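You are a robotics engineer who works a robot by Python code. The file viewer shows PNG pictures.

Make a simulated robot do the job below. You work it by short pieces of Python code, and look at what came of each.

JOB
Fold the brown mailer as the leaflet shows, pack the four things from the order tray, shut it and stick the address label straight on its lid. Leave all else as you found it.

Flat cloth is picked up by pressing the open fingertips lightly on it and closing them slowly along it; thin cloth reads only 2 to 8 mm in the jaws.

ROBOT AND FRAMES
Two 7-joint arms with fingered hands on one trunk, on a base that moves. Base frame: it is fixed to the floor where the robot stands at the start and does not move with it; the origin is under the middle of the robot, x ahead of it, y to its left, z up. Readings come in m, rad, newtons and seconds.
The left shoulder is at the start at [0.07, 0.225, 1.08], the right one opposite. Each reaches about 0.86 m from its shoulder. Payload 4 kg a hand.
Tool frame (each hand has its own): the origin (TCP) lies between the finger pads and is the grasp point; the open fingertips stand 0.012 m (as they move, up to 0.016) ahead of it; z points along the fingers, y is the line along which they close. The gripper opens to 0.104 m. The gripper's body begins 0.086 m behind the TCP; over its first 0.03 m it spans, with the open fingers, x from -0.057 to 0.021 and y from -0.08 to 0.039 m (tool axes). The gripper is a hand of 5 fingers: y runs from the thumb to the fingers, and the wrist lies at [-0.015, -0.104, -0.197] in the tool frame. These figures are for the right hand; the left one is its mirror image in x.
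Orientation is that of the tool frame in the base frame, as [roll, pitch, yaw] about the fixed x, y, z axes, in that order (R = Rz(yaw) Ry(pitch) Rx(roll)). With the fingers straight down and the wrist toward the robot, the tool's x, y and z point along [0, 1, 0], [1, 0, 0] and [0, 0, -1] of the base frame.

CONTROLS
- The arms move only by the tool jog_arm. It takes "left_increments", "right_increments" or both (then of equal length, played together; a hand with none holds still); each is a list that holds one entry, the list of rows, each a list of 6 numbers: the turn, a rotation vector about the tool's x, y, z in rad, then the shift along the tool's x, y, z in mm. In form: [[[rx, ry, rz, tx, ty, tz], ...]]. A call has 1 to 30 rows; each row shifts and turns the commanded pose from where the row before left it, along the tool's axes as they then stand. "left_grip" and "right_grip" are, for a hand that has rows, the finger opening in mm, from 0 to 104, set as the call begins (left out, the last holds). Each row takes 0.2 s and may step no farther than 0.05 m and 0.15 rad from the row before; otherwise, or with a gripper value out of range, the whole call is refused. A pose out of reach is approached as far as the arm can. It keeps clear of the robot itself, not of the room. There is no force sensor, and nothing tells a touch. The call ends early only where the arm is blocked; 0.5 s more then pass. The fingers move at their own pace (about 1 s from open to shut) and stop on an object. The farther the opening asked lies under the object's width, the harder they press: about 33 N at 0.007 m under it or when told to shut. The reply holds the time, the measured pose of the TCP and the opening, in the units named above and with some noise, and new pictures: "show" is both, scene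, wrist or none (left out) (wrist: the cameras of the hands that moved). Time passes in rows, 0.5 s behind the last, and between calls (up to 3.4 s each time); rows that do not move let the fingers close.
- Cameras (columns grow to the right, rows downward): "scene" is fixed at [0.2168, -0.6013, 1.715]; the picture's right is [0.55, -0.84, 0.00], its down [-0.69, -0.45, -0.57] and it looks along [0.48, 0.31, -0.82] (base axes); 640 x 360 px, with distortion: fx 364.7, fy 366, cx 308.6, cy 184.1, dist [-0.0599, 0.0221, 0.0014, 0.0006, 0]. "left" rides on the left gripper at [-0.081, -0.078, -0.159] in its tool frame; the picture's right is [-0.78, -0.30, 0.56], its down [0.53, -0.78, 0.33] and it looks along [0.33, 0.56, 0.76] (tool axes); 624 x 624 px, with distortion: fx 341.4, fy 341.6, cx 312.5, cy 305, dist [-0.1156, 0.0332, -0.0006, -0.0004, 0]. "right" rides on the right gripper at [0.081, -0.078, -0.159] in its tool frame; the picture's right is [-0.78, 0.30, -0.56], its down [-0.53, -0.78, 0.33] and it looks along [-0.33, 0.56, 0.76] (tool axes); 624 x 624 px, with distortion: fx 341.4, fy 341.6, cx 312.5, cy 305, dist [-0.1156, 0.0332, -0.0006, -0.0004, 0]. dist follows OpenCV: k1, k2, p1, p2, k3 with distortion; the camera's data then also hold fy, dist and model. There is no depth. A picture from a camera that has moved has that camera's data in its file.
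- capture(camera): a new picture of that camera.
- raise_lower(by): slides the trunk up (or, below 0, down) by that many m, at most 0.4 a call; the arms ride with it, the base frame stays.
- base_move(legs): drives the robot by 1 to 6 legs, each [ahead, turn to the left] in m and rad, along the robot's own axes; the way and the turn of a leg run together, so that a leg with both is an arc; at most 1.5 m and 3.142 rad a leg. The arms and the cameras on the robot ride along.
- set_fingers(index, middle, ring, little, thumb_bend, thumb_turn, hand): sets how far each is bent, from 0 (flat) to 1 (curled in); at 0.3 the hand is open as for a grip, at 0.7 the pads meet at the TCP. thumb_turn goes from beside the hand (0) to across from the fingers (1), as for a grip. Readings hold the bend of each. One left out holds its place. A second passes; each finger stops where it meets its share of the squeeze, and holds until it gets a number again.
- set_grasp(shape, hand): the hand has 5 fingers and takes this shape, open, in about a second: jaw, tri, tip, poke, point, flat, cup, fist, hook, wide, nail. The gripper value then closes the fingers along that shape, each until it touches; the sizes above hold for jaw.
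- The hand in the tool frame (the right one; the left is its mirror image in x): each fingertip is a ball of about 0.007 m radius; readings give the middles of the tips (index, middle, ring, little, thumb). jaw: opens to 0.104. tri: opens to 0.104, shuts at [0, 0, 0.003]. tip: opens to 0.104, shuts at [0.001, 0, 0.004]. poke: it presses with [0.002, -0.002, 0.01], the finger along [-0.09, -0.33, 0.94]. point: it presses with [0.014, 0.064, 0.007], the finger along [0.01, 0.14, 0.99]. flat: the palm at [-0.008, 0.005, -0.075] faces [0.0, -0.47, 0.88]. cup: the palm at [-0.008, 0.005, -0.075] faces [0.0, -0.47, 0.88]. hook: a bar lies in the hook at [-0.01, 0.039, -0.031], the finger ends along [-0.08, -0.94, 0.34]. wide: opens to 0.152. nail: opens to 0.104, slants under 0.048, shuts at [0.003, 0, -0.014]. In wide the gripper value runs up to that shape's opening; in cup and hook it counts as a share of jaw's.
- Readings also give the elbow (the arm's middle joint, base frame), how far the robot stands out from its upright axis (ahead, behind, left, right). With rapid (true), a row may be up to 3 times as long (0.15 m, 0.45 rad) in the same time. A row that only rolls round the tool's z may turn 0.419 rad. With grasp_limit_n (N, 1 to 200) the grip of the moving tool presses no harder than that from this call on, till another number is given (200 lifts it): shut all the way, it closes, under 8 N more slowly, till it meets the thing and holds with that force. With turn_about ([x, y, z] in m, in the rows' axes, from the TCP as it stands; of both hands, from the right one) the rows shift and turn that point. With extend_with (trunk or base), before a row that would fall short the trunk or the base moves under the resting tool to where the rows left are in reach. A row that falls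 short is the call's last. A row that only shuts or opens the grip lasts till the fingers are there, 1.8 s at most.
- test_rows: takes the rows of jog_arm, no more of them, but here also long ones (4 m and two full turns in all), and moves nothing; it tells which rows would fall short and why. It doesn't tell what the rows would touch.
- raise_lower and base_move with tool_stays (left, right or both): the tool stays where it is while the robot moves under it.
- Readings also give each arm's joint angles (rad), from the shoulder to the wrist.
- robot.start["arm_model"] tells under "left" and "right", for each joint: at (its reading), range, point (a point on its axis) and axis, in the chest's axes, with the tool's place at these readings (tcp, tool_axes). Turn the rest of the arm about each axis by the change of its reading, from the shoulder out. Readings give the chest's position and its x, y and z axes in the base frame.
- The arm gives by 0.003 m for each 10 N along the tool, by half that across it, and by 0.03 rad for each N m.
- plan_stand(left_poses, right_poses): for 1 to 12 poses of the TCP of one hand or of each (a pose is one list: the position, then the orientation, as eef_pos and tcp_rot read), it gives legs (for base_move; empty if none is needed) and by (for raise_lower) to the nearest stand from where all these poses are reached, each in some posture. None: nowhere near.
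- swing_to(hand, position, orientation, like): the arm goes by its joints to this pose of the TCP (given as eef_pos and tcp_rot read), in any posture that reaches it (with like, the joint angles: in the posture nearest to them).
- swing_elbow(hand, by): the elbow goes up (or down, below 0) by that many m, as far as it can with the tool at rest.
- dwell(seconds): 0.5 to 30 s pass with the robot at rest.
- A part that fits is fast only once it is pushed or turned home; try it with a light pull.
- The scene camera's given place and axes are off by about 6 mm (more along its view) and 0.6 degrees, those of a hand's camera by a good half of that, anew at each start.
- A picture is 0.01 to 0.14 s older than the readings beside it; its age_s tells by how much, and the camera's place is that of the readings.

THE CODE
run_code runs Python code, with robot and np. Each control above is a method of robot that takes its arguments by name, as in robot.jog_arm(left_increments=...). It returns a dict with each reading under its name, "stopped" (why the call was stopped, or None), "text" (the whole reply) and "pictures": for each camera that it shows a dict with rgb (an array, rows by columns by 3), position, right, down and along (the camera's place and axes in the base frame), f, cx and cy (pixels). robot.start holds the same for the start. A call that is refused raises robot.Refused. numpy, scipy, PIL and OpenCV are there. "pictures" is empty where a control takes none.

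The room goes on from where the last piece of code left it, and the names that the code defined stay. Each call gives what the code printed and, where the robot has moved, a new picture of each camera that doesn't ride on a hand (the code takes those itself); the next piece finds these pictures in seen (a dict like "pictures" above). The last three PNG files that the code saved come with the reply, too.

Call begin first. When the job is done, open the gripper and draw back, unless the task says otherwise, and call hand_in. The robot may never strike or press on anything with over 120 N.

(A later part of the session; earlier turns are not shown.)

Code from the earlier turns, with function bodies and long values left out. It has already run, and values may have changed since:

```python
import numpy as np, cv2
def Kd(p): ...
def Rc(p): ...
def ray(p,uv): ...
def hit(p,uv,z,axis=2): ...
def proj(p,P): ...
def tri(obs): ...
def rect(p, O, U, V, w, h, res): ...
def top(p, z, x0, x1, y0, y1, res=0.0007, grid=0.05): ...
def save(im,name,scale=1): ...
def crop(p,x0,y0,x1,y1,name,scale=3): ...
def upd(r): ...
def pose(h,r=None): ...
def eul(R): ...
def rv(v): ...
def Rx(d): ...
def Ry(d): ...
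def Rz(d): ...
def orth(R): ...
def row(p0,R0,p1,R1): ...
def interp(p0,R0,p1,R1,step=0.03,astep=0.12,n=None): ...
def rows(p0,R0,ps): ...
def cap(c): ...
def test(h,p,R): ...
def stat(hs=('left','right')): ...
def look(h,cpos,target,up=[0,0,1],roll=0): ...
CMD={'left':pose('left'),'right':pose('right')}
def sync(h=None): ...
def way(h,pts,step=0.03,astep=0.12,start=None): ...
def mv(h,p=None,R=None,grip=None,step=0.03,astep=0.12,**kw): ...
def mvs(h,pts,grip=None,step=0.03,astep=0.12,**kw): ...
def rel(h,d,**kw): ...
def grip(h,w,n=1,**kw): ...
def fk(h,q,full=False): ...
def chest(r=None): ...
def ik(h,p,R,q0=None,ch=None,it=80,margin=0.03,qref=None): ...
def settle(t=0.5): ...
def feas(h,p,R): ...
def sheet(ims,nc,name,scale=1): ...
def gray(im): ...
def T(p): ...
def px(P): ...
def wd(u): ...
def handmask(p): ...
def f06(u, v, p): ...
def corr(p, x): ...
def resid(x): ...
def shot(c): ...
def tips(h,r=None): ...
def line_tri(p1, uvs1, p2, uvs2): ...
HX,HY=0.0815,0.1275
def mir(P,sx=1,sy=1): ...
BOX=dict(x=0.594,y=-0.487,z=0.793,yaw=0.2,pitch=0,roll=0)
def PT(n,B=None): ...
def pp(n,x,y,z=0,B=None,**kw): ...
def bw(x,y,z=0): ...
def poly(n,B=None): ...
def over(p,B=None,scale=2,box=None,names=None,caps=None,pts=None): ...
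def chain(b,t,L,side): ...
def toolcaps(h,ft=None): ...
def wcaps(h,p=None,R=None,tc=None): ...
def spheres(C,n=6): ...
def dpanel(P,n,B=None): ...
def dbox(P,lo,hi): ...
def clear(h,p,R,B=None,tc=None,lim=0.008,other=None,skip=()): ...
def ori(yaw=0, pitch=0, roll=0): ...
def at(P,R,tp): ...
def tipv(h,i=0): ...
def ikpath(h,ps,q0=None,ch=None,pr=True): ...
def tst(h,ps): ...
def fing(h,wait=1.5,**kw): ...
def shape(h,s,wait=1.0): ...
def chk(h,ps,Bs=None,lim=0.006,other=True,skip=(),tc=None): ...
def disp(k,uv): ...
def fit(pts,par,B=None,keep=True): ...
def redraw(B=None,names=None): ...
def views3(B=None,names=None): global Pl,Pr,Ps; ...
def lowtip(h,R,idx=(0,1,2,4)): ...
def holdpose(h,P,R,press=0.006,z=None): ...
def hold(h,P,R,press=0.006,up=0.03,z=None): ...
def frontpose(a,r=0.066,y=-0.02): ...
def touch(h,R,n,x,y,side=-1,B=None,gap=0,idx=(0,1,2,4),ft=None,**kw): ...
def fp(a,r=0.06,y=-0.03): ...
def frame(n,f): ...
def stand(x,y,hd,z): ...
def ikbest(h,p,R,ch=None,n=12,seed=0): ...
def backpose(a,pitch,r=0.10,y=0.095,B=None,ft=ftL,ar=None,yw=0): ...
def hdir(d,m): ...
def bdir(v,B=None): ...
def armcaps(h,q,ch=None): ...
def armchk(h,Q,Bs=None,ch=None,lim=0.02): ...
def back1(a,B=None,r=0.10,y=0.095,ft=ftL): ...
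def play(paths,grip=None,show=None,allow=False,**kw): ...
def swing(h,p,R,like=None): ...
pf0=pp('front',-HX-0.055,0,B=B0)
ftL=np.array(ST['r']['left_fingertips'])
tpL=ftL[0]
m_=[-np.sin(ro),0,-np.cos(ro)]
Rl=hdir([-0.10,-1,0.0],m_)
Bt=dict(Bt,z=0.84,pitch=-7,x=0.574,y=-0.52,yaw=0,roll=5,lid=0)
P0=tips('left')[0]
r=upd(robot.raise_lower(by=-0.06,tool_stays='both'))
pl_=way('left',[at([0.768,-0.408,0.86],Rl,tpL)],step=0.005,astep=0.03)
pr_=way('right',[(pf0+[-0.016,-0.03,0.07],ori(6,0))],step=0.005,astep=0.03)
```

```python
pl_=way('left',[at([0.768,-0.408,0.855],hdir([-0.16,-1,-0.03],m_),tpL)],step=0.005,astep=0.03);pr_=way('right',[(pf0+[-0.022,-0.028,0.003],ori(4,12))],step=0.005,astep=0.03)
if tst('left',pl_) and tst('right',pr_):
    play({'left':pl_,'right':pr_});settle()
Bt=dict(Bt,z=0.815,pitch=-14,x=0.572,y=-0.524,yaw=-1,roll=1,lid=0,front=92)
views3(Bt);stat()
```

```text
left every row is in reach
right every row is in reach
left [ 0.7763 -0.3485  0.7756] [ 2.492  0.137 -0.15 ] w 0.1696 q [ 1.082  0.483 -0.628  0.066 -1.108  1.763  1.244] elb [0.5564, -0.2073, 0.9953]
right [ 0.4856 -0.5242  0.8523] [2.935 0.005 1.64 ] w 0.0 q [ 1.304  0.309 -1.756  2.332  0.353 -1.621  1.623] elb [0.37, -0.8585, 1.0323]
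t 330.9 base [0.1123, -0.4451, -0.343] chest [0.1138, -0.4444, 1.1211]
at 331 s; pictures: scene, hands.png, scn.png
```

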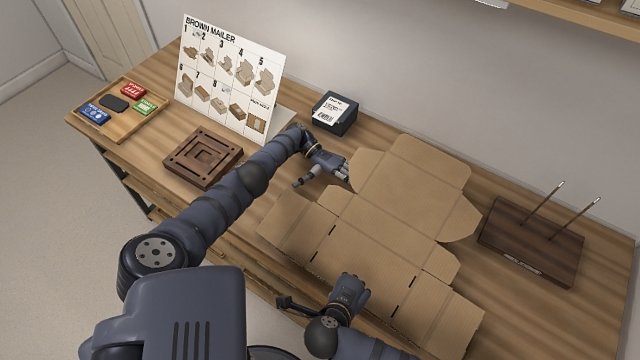

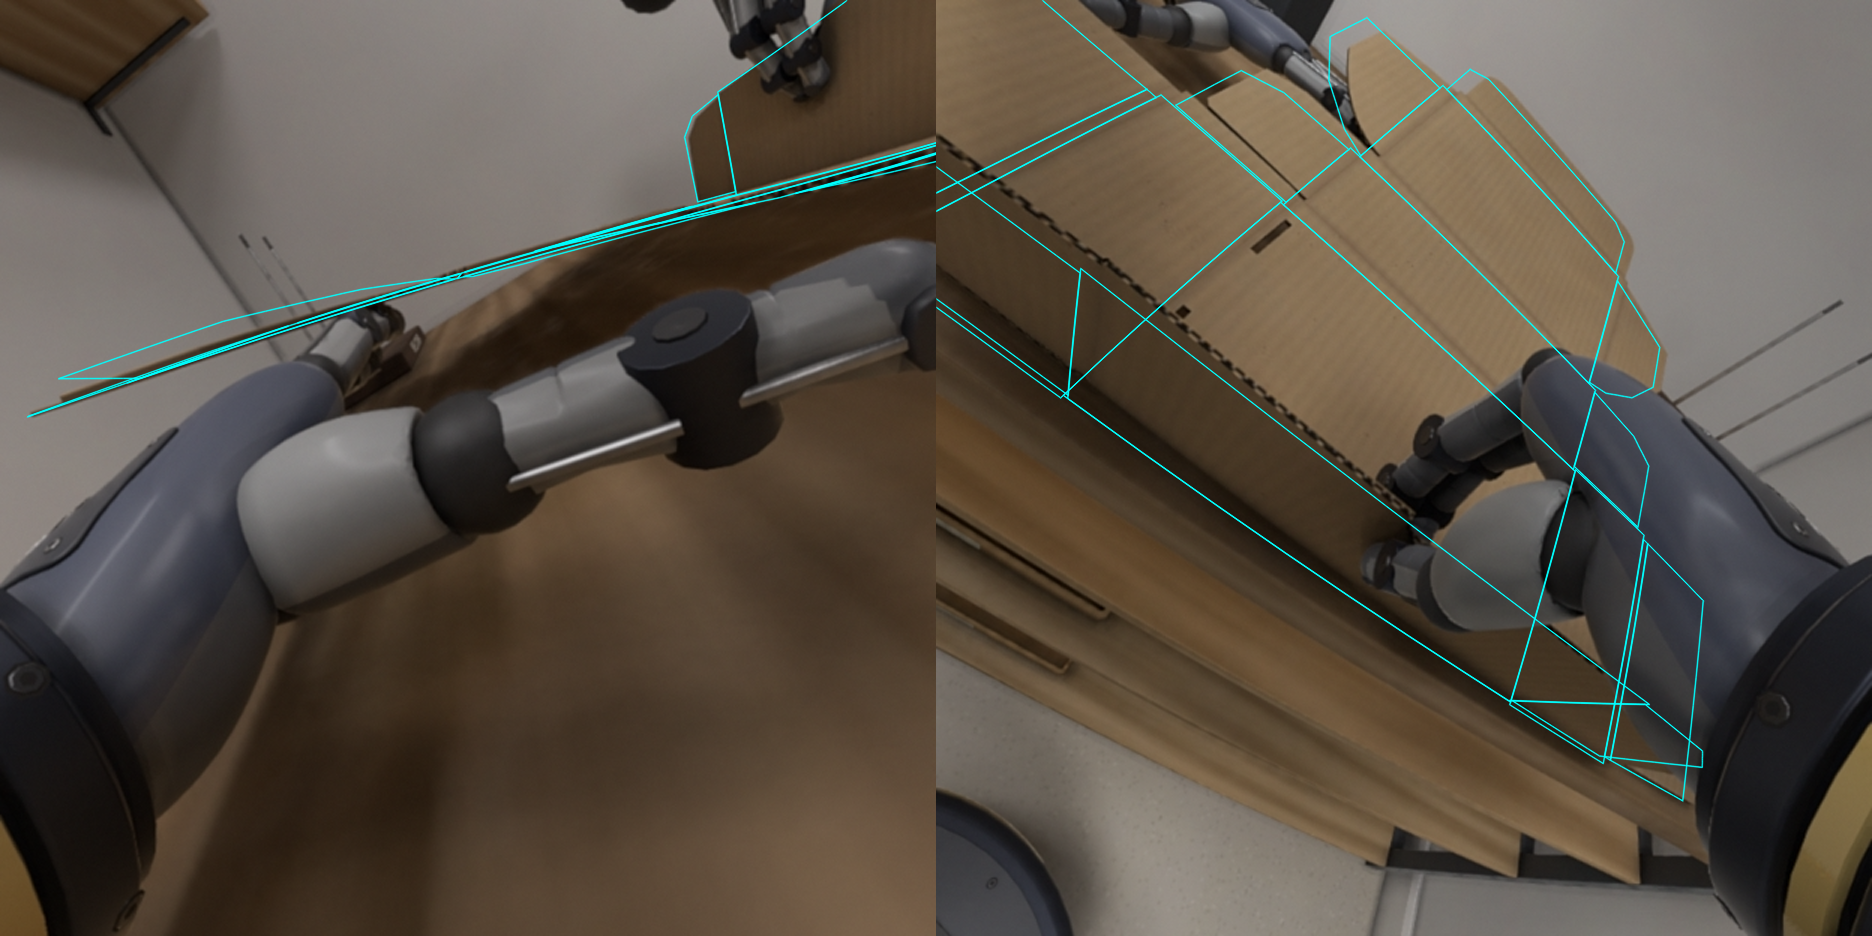

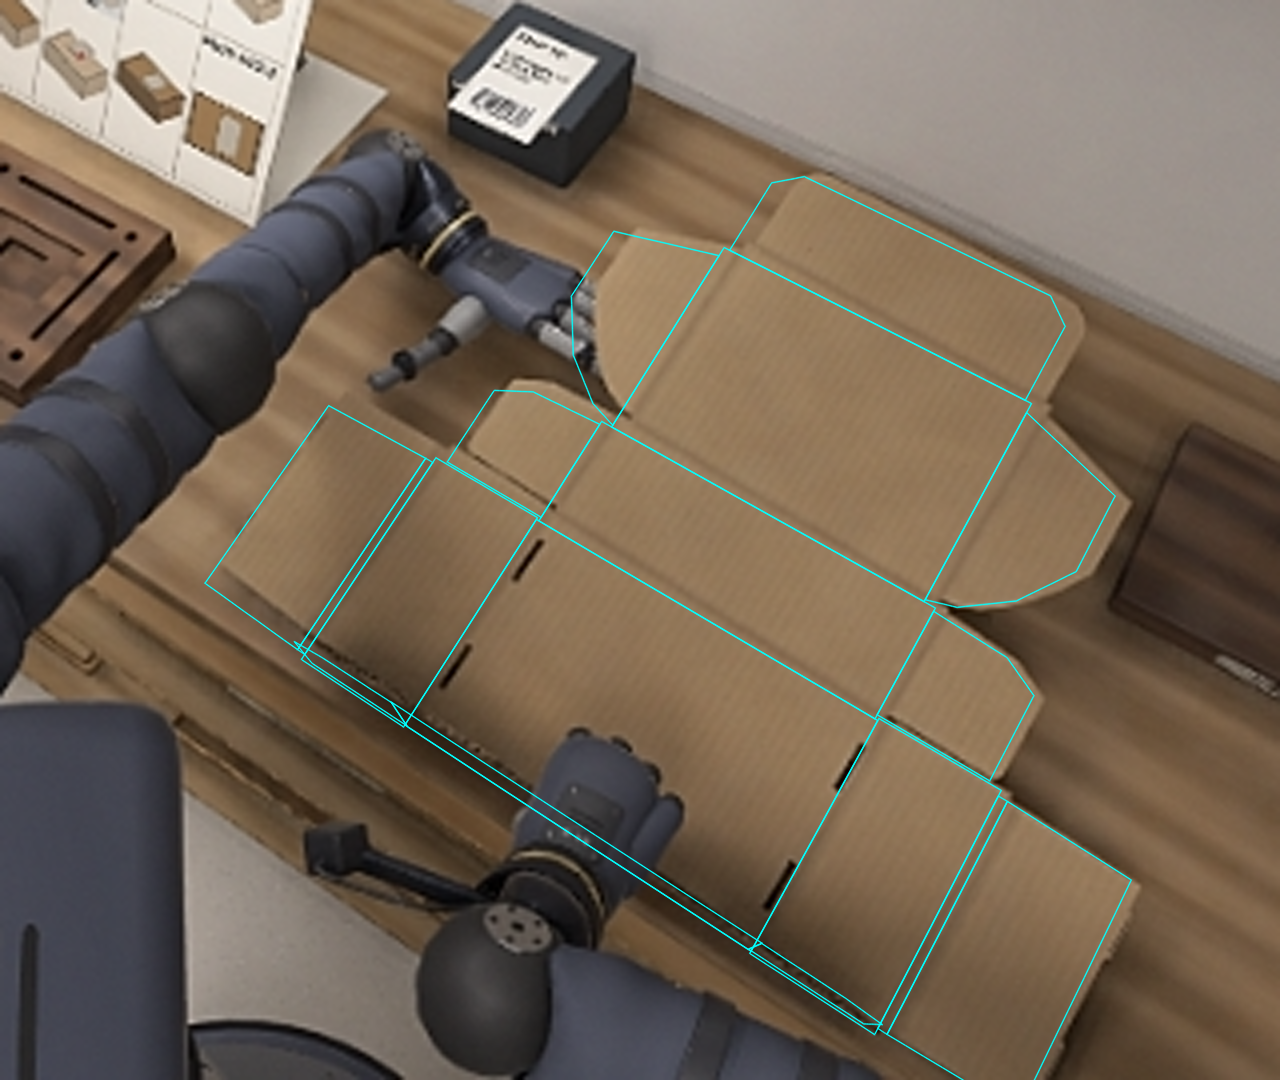

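```python
Bt=fit([('h',(1271,237),'floor',(.043,.122)),('s',(528,560),'floor',(.043,.122)),('s',(849,767),'floor',(.043,-.122)),('s',(455,667),'floor',(-.043,.122)),('s',(779,885),'floor',(-.043,-.122)),
   ('s',(220,564),'iL',(-.076,.299)),('s',(1140,886),'iR',(.076,-.299)),('h',(1378,156),'lid',(.166,.1175)),('s',(631,419),'lid',(.166,.1175)),('s',(1131,501),'wR',(.291,-.191)),('h',(718,93),'front',(-.164,-.1255))],
   ['x','y','z','yaw','pitch','roll','back','front'],dict(Bt,wL=0),keep=False)
grip('right',40,n=4,grasp_limit_n=200)
rel('right',[0.0,0,0.055],step=0.015)
shape('right','jaw',0);grip('right',30,n=4);grip('right',0,n=6);r=settle(1.5);print(r['right_fingertips'])
views3(Bt)
```

```text
{'x': 0.5792, 'y': -0.5283, 'z': 0.8175, 'yaw': -2.6, 'pitch': -14.2, 'roll': 1.9, 'back': 0.9, 'front': 87.9} res [0.7 0.1 0.6 0.2 0.7 0.3 0.2 0.4 0.4 0.5 0. ]
[[0.0072, 0.0053, 0.0038], [-0.0132, -0.0008, 0.0016], [-0.0275, 0.0029, 0.0003], [-0.0428, 0.0054, -0.0117], [-0.0019, 0.0033, 0.0002]]
at 344 s; pictures: scene, hands.png, scn.png
```

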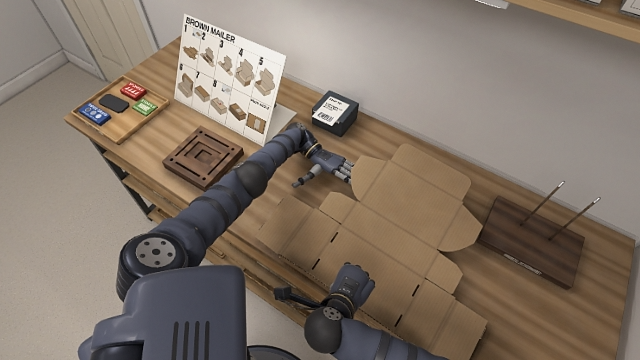

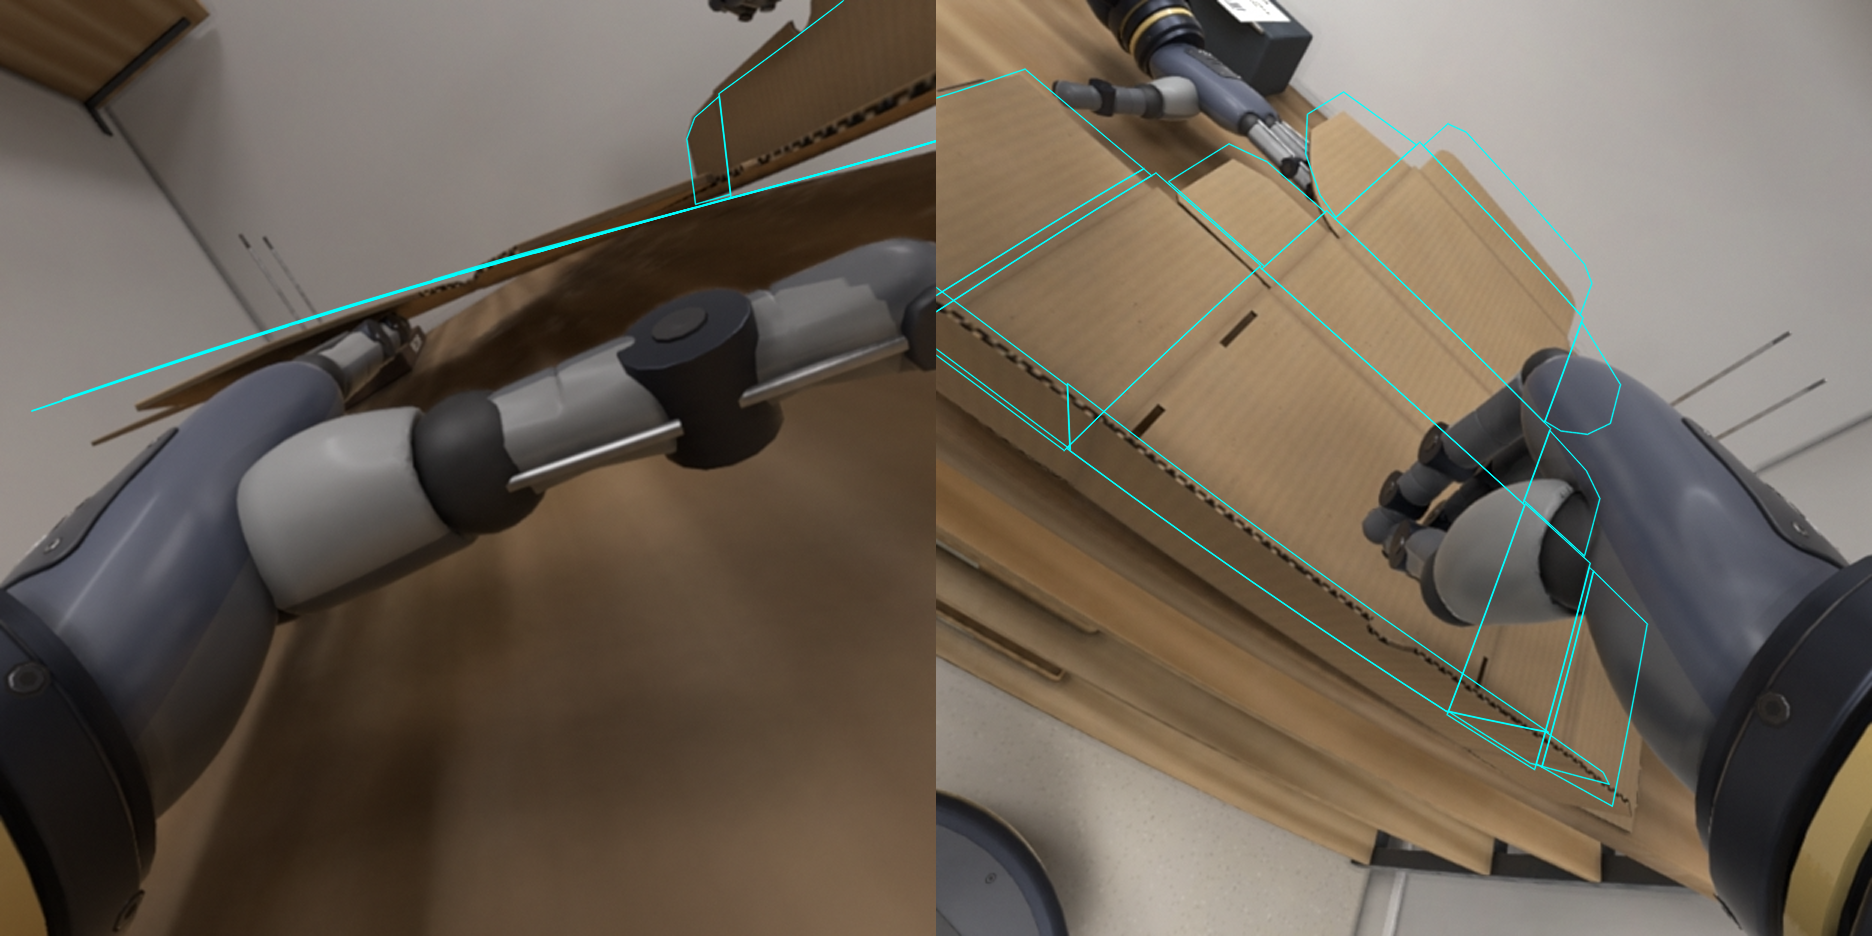

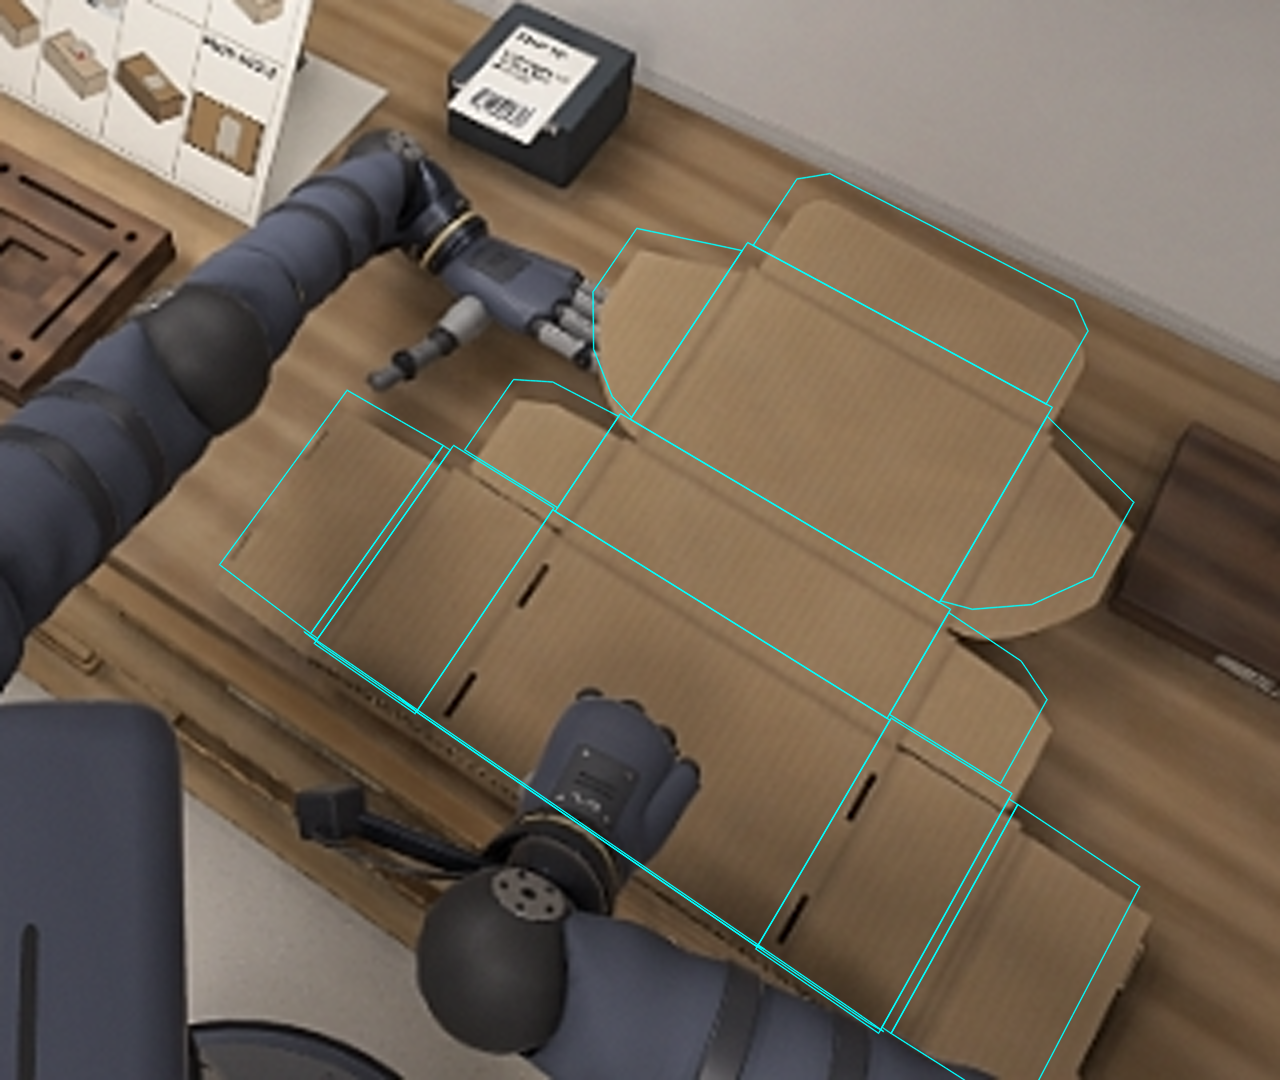

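```python
Bt=fit([('h',(1239,329),'floor',(.043,.122)),('s',(534,586),'floor',(.043,.122)),('s',(861,797),'floor',(.043,-.122)),('s',(461,694),'floor',(-.043,.122)),('s',(793,918),'floor',(-.043,-.122)),
   ('s',(217,592),'iL',(-.076,.299)),('s',(1151,916),'iR',(.076,-.299)),('h',(1338,237),'lid',(.166,.1175)),('s',(636,438),'lid',(.166,.1175)),('s',(1133,535),'wR',(.291,-.191)),('h',(1345,112),'wL',(.291,.191)),('h',(137,407),'wL',(.291,.191))],
   ['x','y','z','yaw','pitch','roll','back','wL'],Bt,keep=False)
Rp_,t_=PT('lid',Bt);print('tips in blank coords',(tips('left')-t_)@Rp_)
print(pp('floor',-HX,0,B=Bt),pp('floor',-HX,-HY,B=Bt))
Rh=ori(15,0);P=pp('floor',-0.01,0.05,B=Bt)
path=way('right',[([0.53,-0.51,0.915],ori(10,5)),(P+[0,0,0.06],Rh),P+[0,0,0.02]],step=0.02)
chk('right',path,Bt);tst('right',path+way('right',[holdpose('right',P,Rh,0.009)],start=path[-1]))
```

```text
{'x': 0.5641, 'y': -0.5424, 'z': 0.8189, 'yaw': -2.1, 'pitch': -14.1, 'roll': 3.4, 'back': -3.8, 'wL': -3.2} res [0.4 0.3 0.3 0.5 0.2 0.3 0.1 1.6 1.3 0.2 5.5 0.8]
tips in blank coords [[ 0.2025  0.1383 -0.0101]
 [ 0.2216  0.126  -0.019 ]
 [ 0.2428  0.1322 -0.0279]
 [ 0.2647  0.1531 -0.039 ]
 [ 0.1181  0.3024 -0.0292]]
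[ 0.4851 -0.5395  0.799 ] [ 0.4823 -0.6668  0.7917]
right near: {}
right every row is in reach
at 347 s; pictures: scene
```

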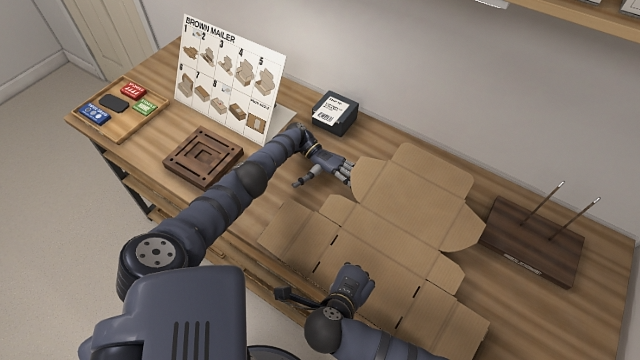

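```python
P=P+[-0.003,-0.004,0]
path=way('right',[([0.53,-0.51,0.915],ori(10,5)),(P+[0,0,0.06],Rh),P+[0,0,0.02]],step=0.025)
path+=way('right',[holdpose('right',P+[0.003,0,0],Rh,0.008)],start=path[-1],step=0.005)
play({'right':path})
Rl=hdir([-0.03,-1,0.02],m_)
pl_=way('left',[at([0.755,-0.46,0.858],Rl,tpL)],step=0.008,astep=0.03)
if tst('left',pl_): play({'left':pl_})
settle();print(tips('left'),tips('right'))
BOX.update(x=0.563,y=-0.546,yaw=-2.1,back=33)
views3()
```

```text
right at [ 0.5579 -0.4949  0.8032] err mm [2.4 1.2 6.4] deg [ 0.1 -0.5  0.2] w 0.0
left every row is in reach
[[ 0.7655 -0.4629  0.861 ]
 [ 0.7794 -0.4728  0.8574]
 [ 0.8002 -0.4646  0.851 ]
 [ 0.8212 -0.4413  0.8439]
 [ 0.6601 -0.308   0.8313]] [[ 0.5592 -0.4891  0.8007]
 [ 0.5624 -0.5053  0.8013]
 [ 0.5686 -0.5225  0.8027]
 [ 0.5749 -0.5366  0.8147]
 [ 0.5629 -0.4939  0.8044]]
at 356 s; pictures: scene, hands.png, scn.png
```

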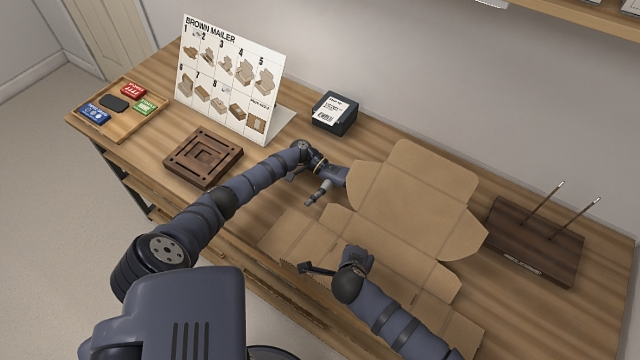

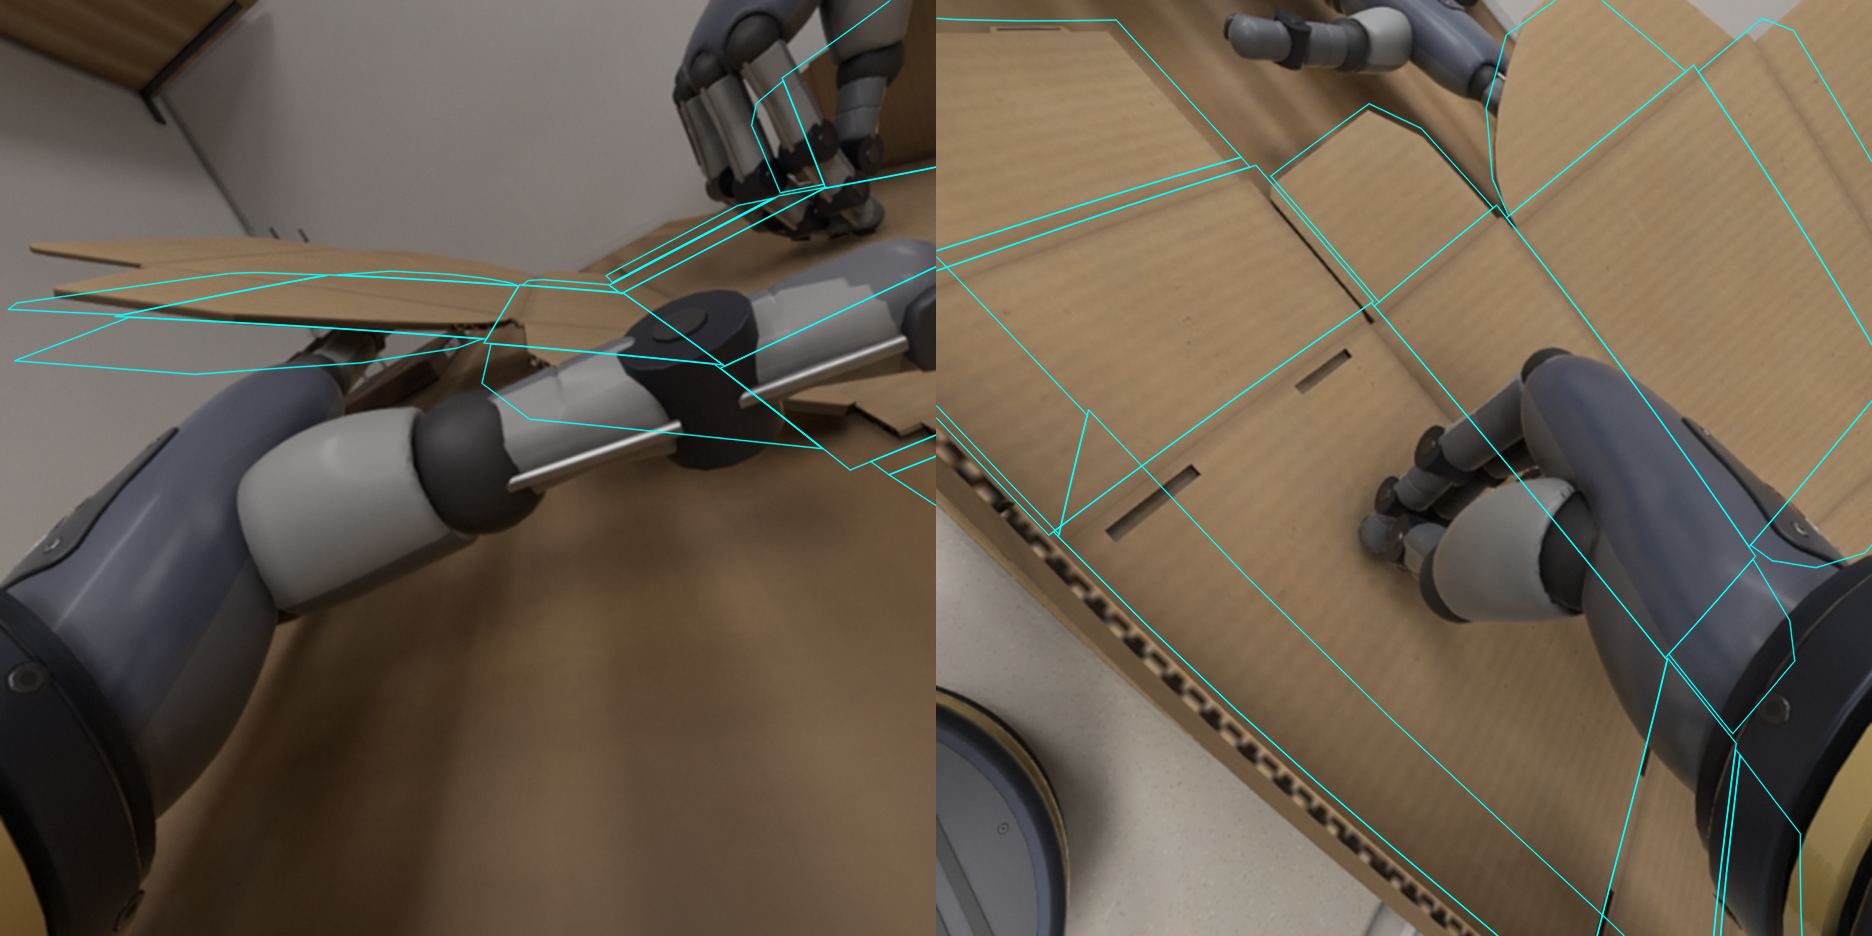

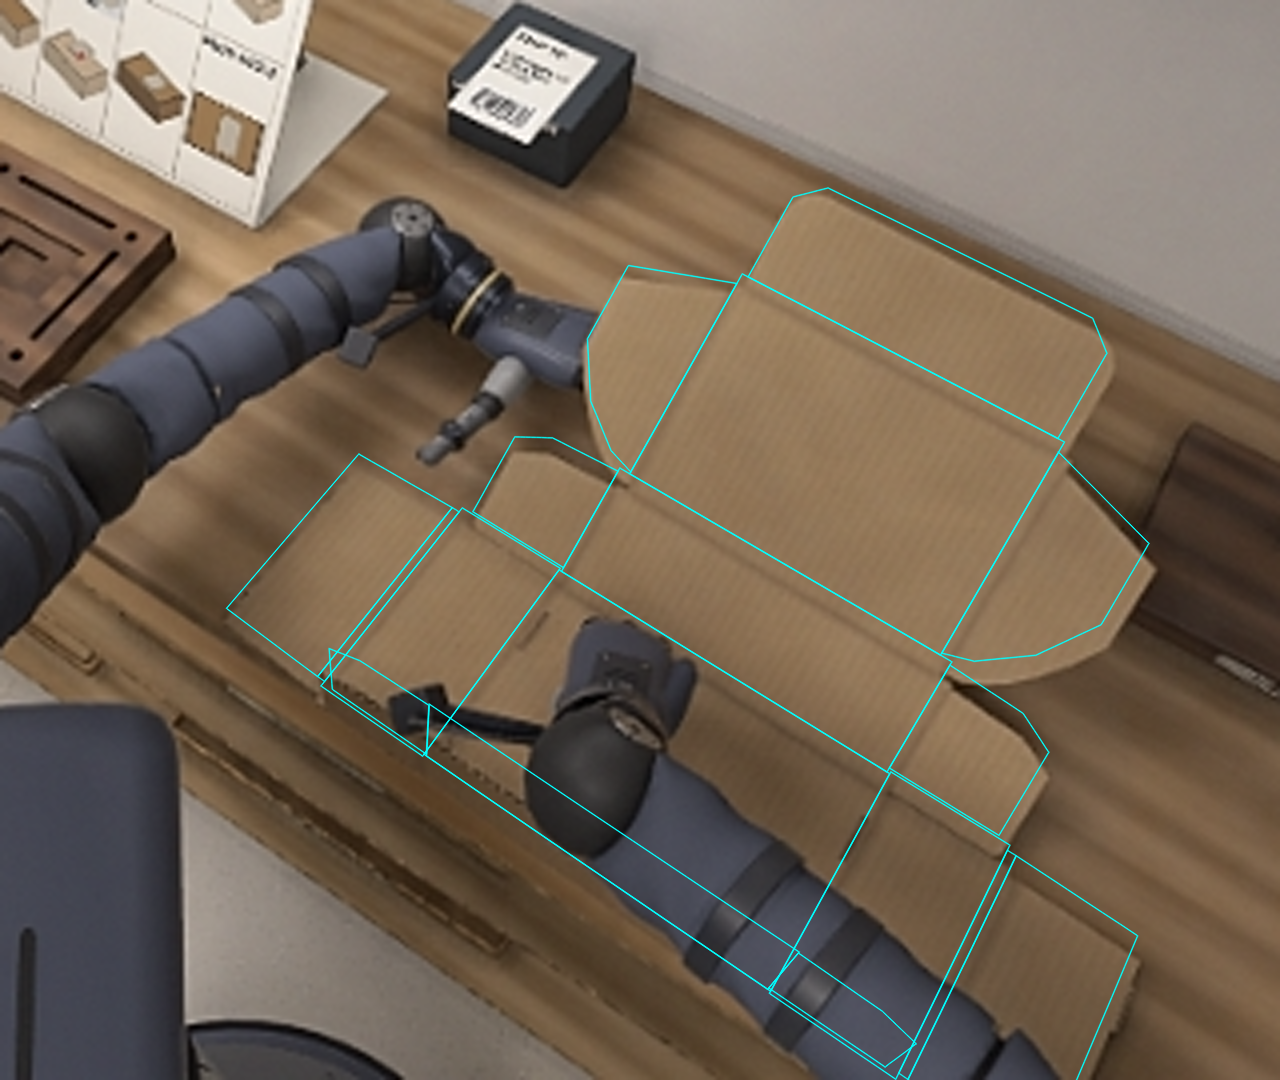

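```python
BOX['back']=35
fit([('h',(1323,371),'floor',(.043,.122)),('h',(1152,503),'floor',(-.043,.122)),('s',(534,630),'floor',(.043,.122)),
   ('s',(226,622),'iL',(-.076,.299)),('s',(1138,961),'iR',(.076,-.299)),('h',(1113,31),'iL',(.076,.299)),('h',(1514,227),'lid',(.166,.1175)),('s',(629,487),'lid',(.166,.1175)),('s',(950,680),'lid',(.166,-.1175)),('s',(1155,570),'wR',(.291,-.191)),('h',(56,291),'wL',(.291,.191)),('s',(626,279),'wL',(.291,.191)),('h',(1003,508),'front',(-.164,.1255))],
   ['x','y','yaw','back','lid','wL','front'])
Rp_,t_=PT('lid');print('tips in blank coords',(tips('left')-t_)@Rp_)
def back1(a,r=0.10,y=0.085):
    b=dict(BOX,back=a,lid=0)
    d=[np.interp(a,[35,60,110],[0,-0.05,-0.15]),-1,np.interp(a,[35,100],[0.02,-0.05])]
    ro=np.radians(np.interp(a,[35,70,110],[8,35,55]))
    R=hdir(bdir(d,b),bdir([-np.sin(ro),0,-np.cos(ro)],b))
    return touch('left',R,'back',HX+r,y,B=b,idx=(0,),ft=ftL)
angs=np.arange(40,116,5);ps=[back1(a,r=np.interp(a,[40,90],[0.125,0.10])) for a in angs]
Bs=[dict(BOX,back=a) for a in angs]
chk('left',ps,Bs,tc=toolcaps('left',ftL));tst('left',ps);w,m,Q=ikpath('left',ps);armchk('left',Q,Bs)
for a in (100,110,115,120): print(a,clear('right',*pose('right'),dict(BOX,back=a,lid=8),lim=0.02))
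print(CMD['left'][0],ps[0][0])
```

```text
{'x': 0.5493, 'y': -0.5517, 'yaw': -2.8, 'back': 39.0, 'lid': -9.7, 'wL': 9.1, 'front': 88.2} res [0.8 1.3 0.8 0.9 1.2 4.2 1.3 0.7 1.8 0.4 0.5 0.7 0.2]
tips in blank coords [[ 0.2294  0.0993 -0.0183]
 [ 0.2402  0.09   -0.0286]
 [ 0.2548  0.0992 -0.0441]
 [ 0.2687  0.1236 -0.06  ]
 [ 0.1165  0.2488  0.0109]]
left near: {'lid': ('f01', -9, 3), 'wL': ('f00', -10, 0), 'back': ('f12', 4, 15), 'other': ('f02', -8, 15)}
left every row is in reach
left ik worst 0.0002 margin 0.49 q end [ 0.31  0.88 -0.49  1.55 -0.82  1.34  2.51] elbow [ 0.41 -0.05  0.92]
left arm near: {}
100 {'floor': ('f02', 0), 'back': ('f30', 15), 'lid': ('f20', 12), 'table': ('f02', 2)}
110 {'floor': ('f02', 0), 'back': ('f30', 2), 'lid': ('f20', -5), 'table': ('f02', 2)}
115 {'floor': ('f02', 0), 'back': ('f20', -5), 'lid': ('palm', -14), 'tuck': ('wrist', 2), 'table': ('f02', 2)}
120 {'floor': ('f02', 0), 'back': ('f30', -10), 'lid': ('palm', -15), 'tuck': ('wrist', -21), 'table': ('f02', 2)}
[ 0.7574 -0.4026  0.7765] [ 0.7343 -0.4176  0.7862]
at 356 s; pictures: scene
```

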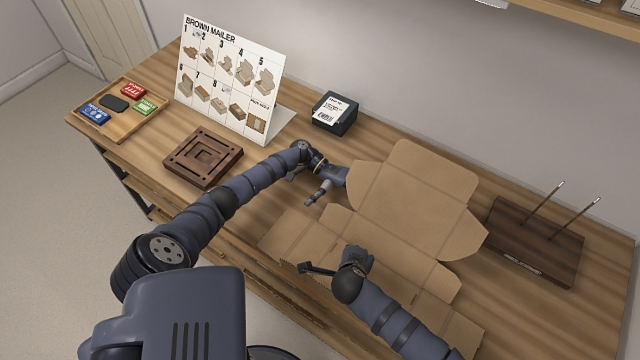

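```python
angs=np.arange(38,101,4);ps=[back1(a,r=np.interp(a,[38,90],[0.138,0.105]),y=np.interp(a,[38,70],[0.097,0.09])) for a in angs]
if tst('left',ps): play({'left':ps});settle()
print(tips('left'))
views3(dict(BOX,back=95,lid=0,wL=5))
```

```text
left every row is in reach
[[ 0.6272 -0.4644  0.8871]
 [ 0.6455 -0.4794  0.8818]
 [ 0.6581 -0.4717  0.8635]
 [ 0.6731 -0.4491  0.8462]
 [ 0.5646 -0.3049  0.9526]]
at 361 s; pictures: scene, hands.png, scn.png
```

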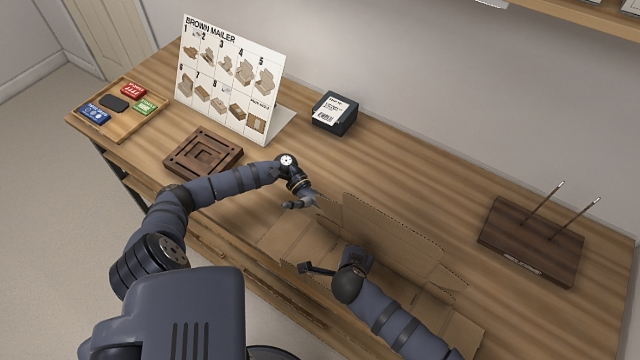

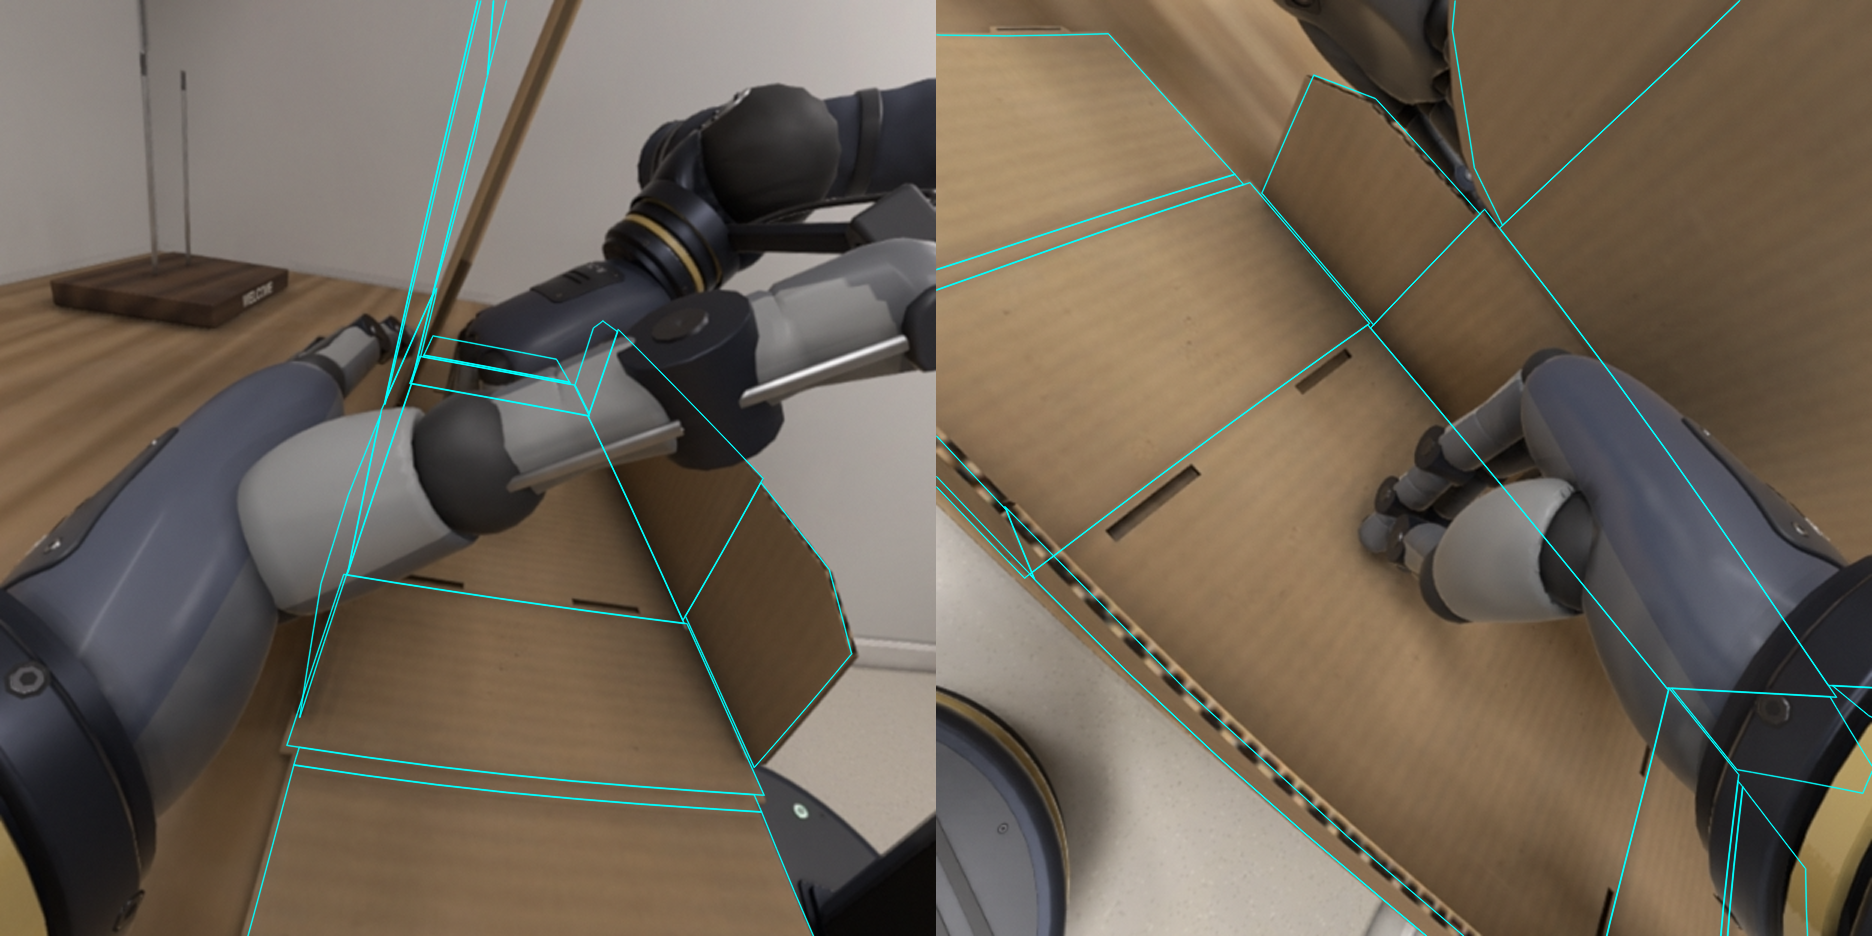

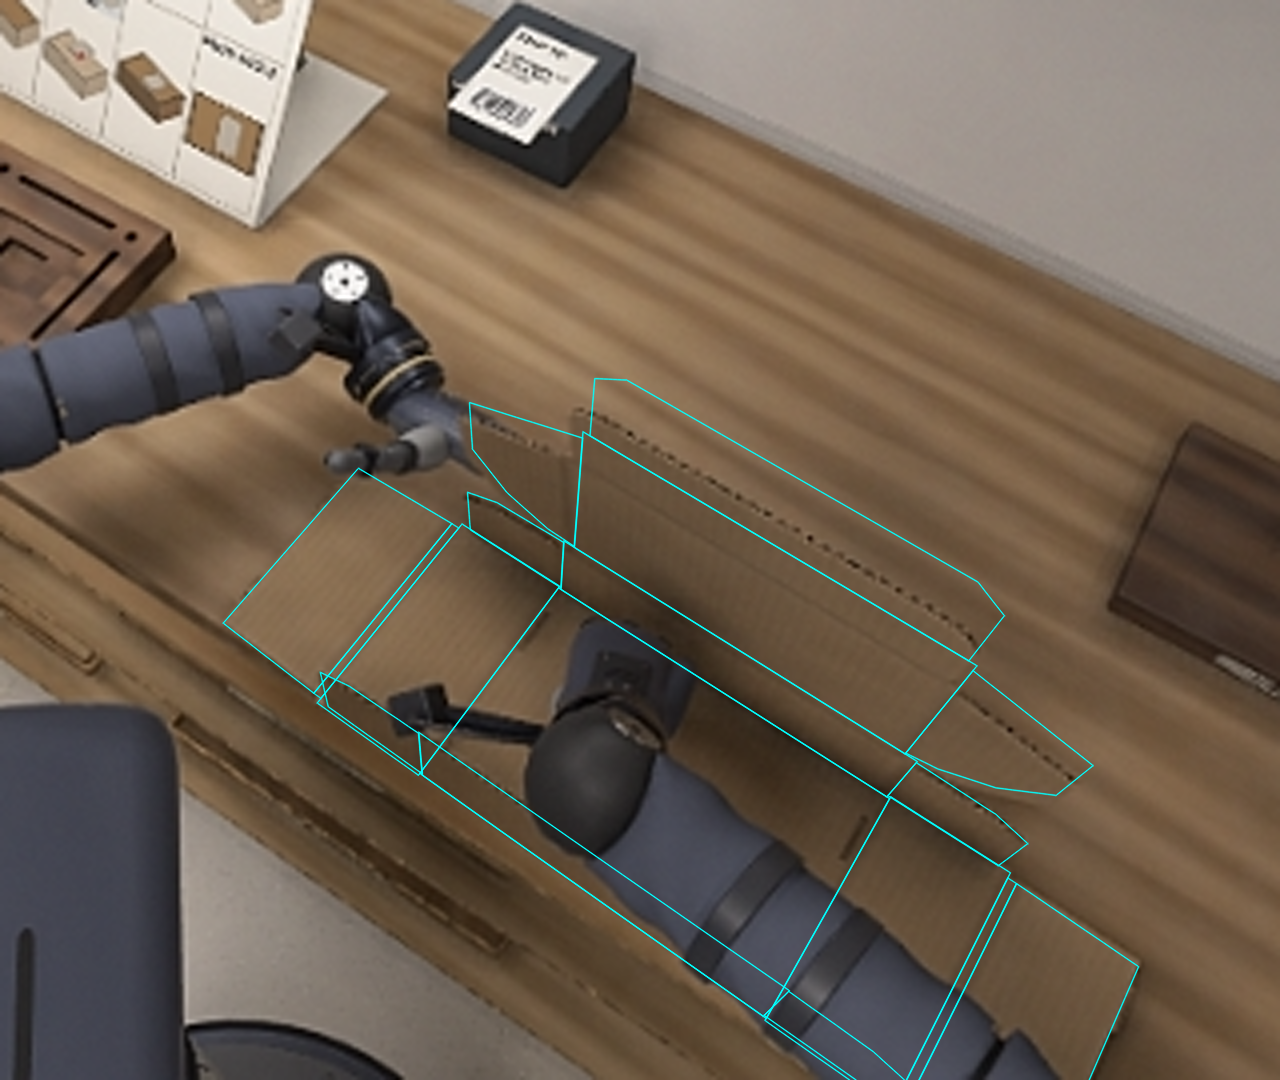

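```python
angs=np.arange(94,29,-8);ps=[back1(a,r=np.interp(a,[38,90],[0.12,0.105]),y=0.095) for a in angs]
if tst('left',ps): play({'left':ps});settle(1)
views3(dict(BOX,back=48,lid=-3,wL=0))
```

```text
left every row is in reach
at 365 s; pictures: scene, hands.png, scn.png
```

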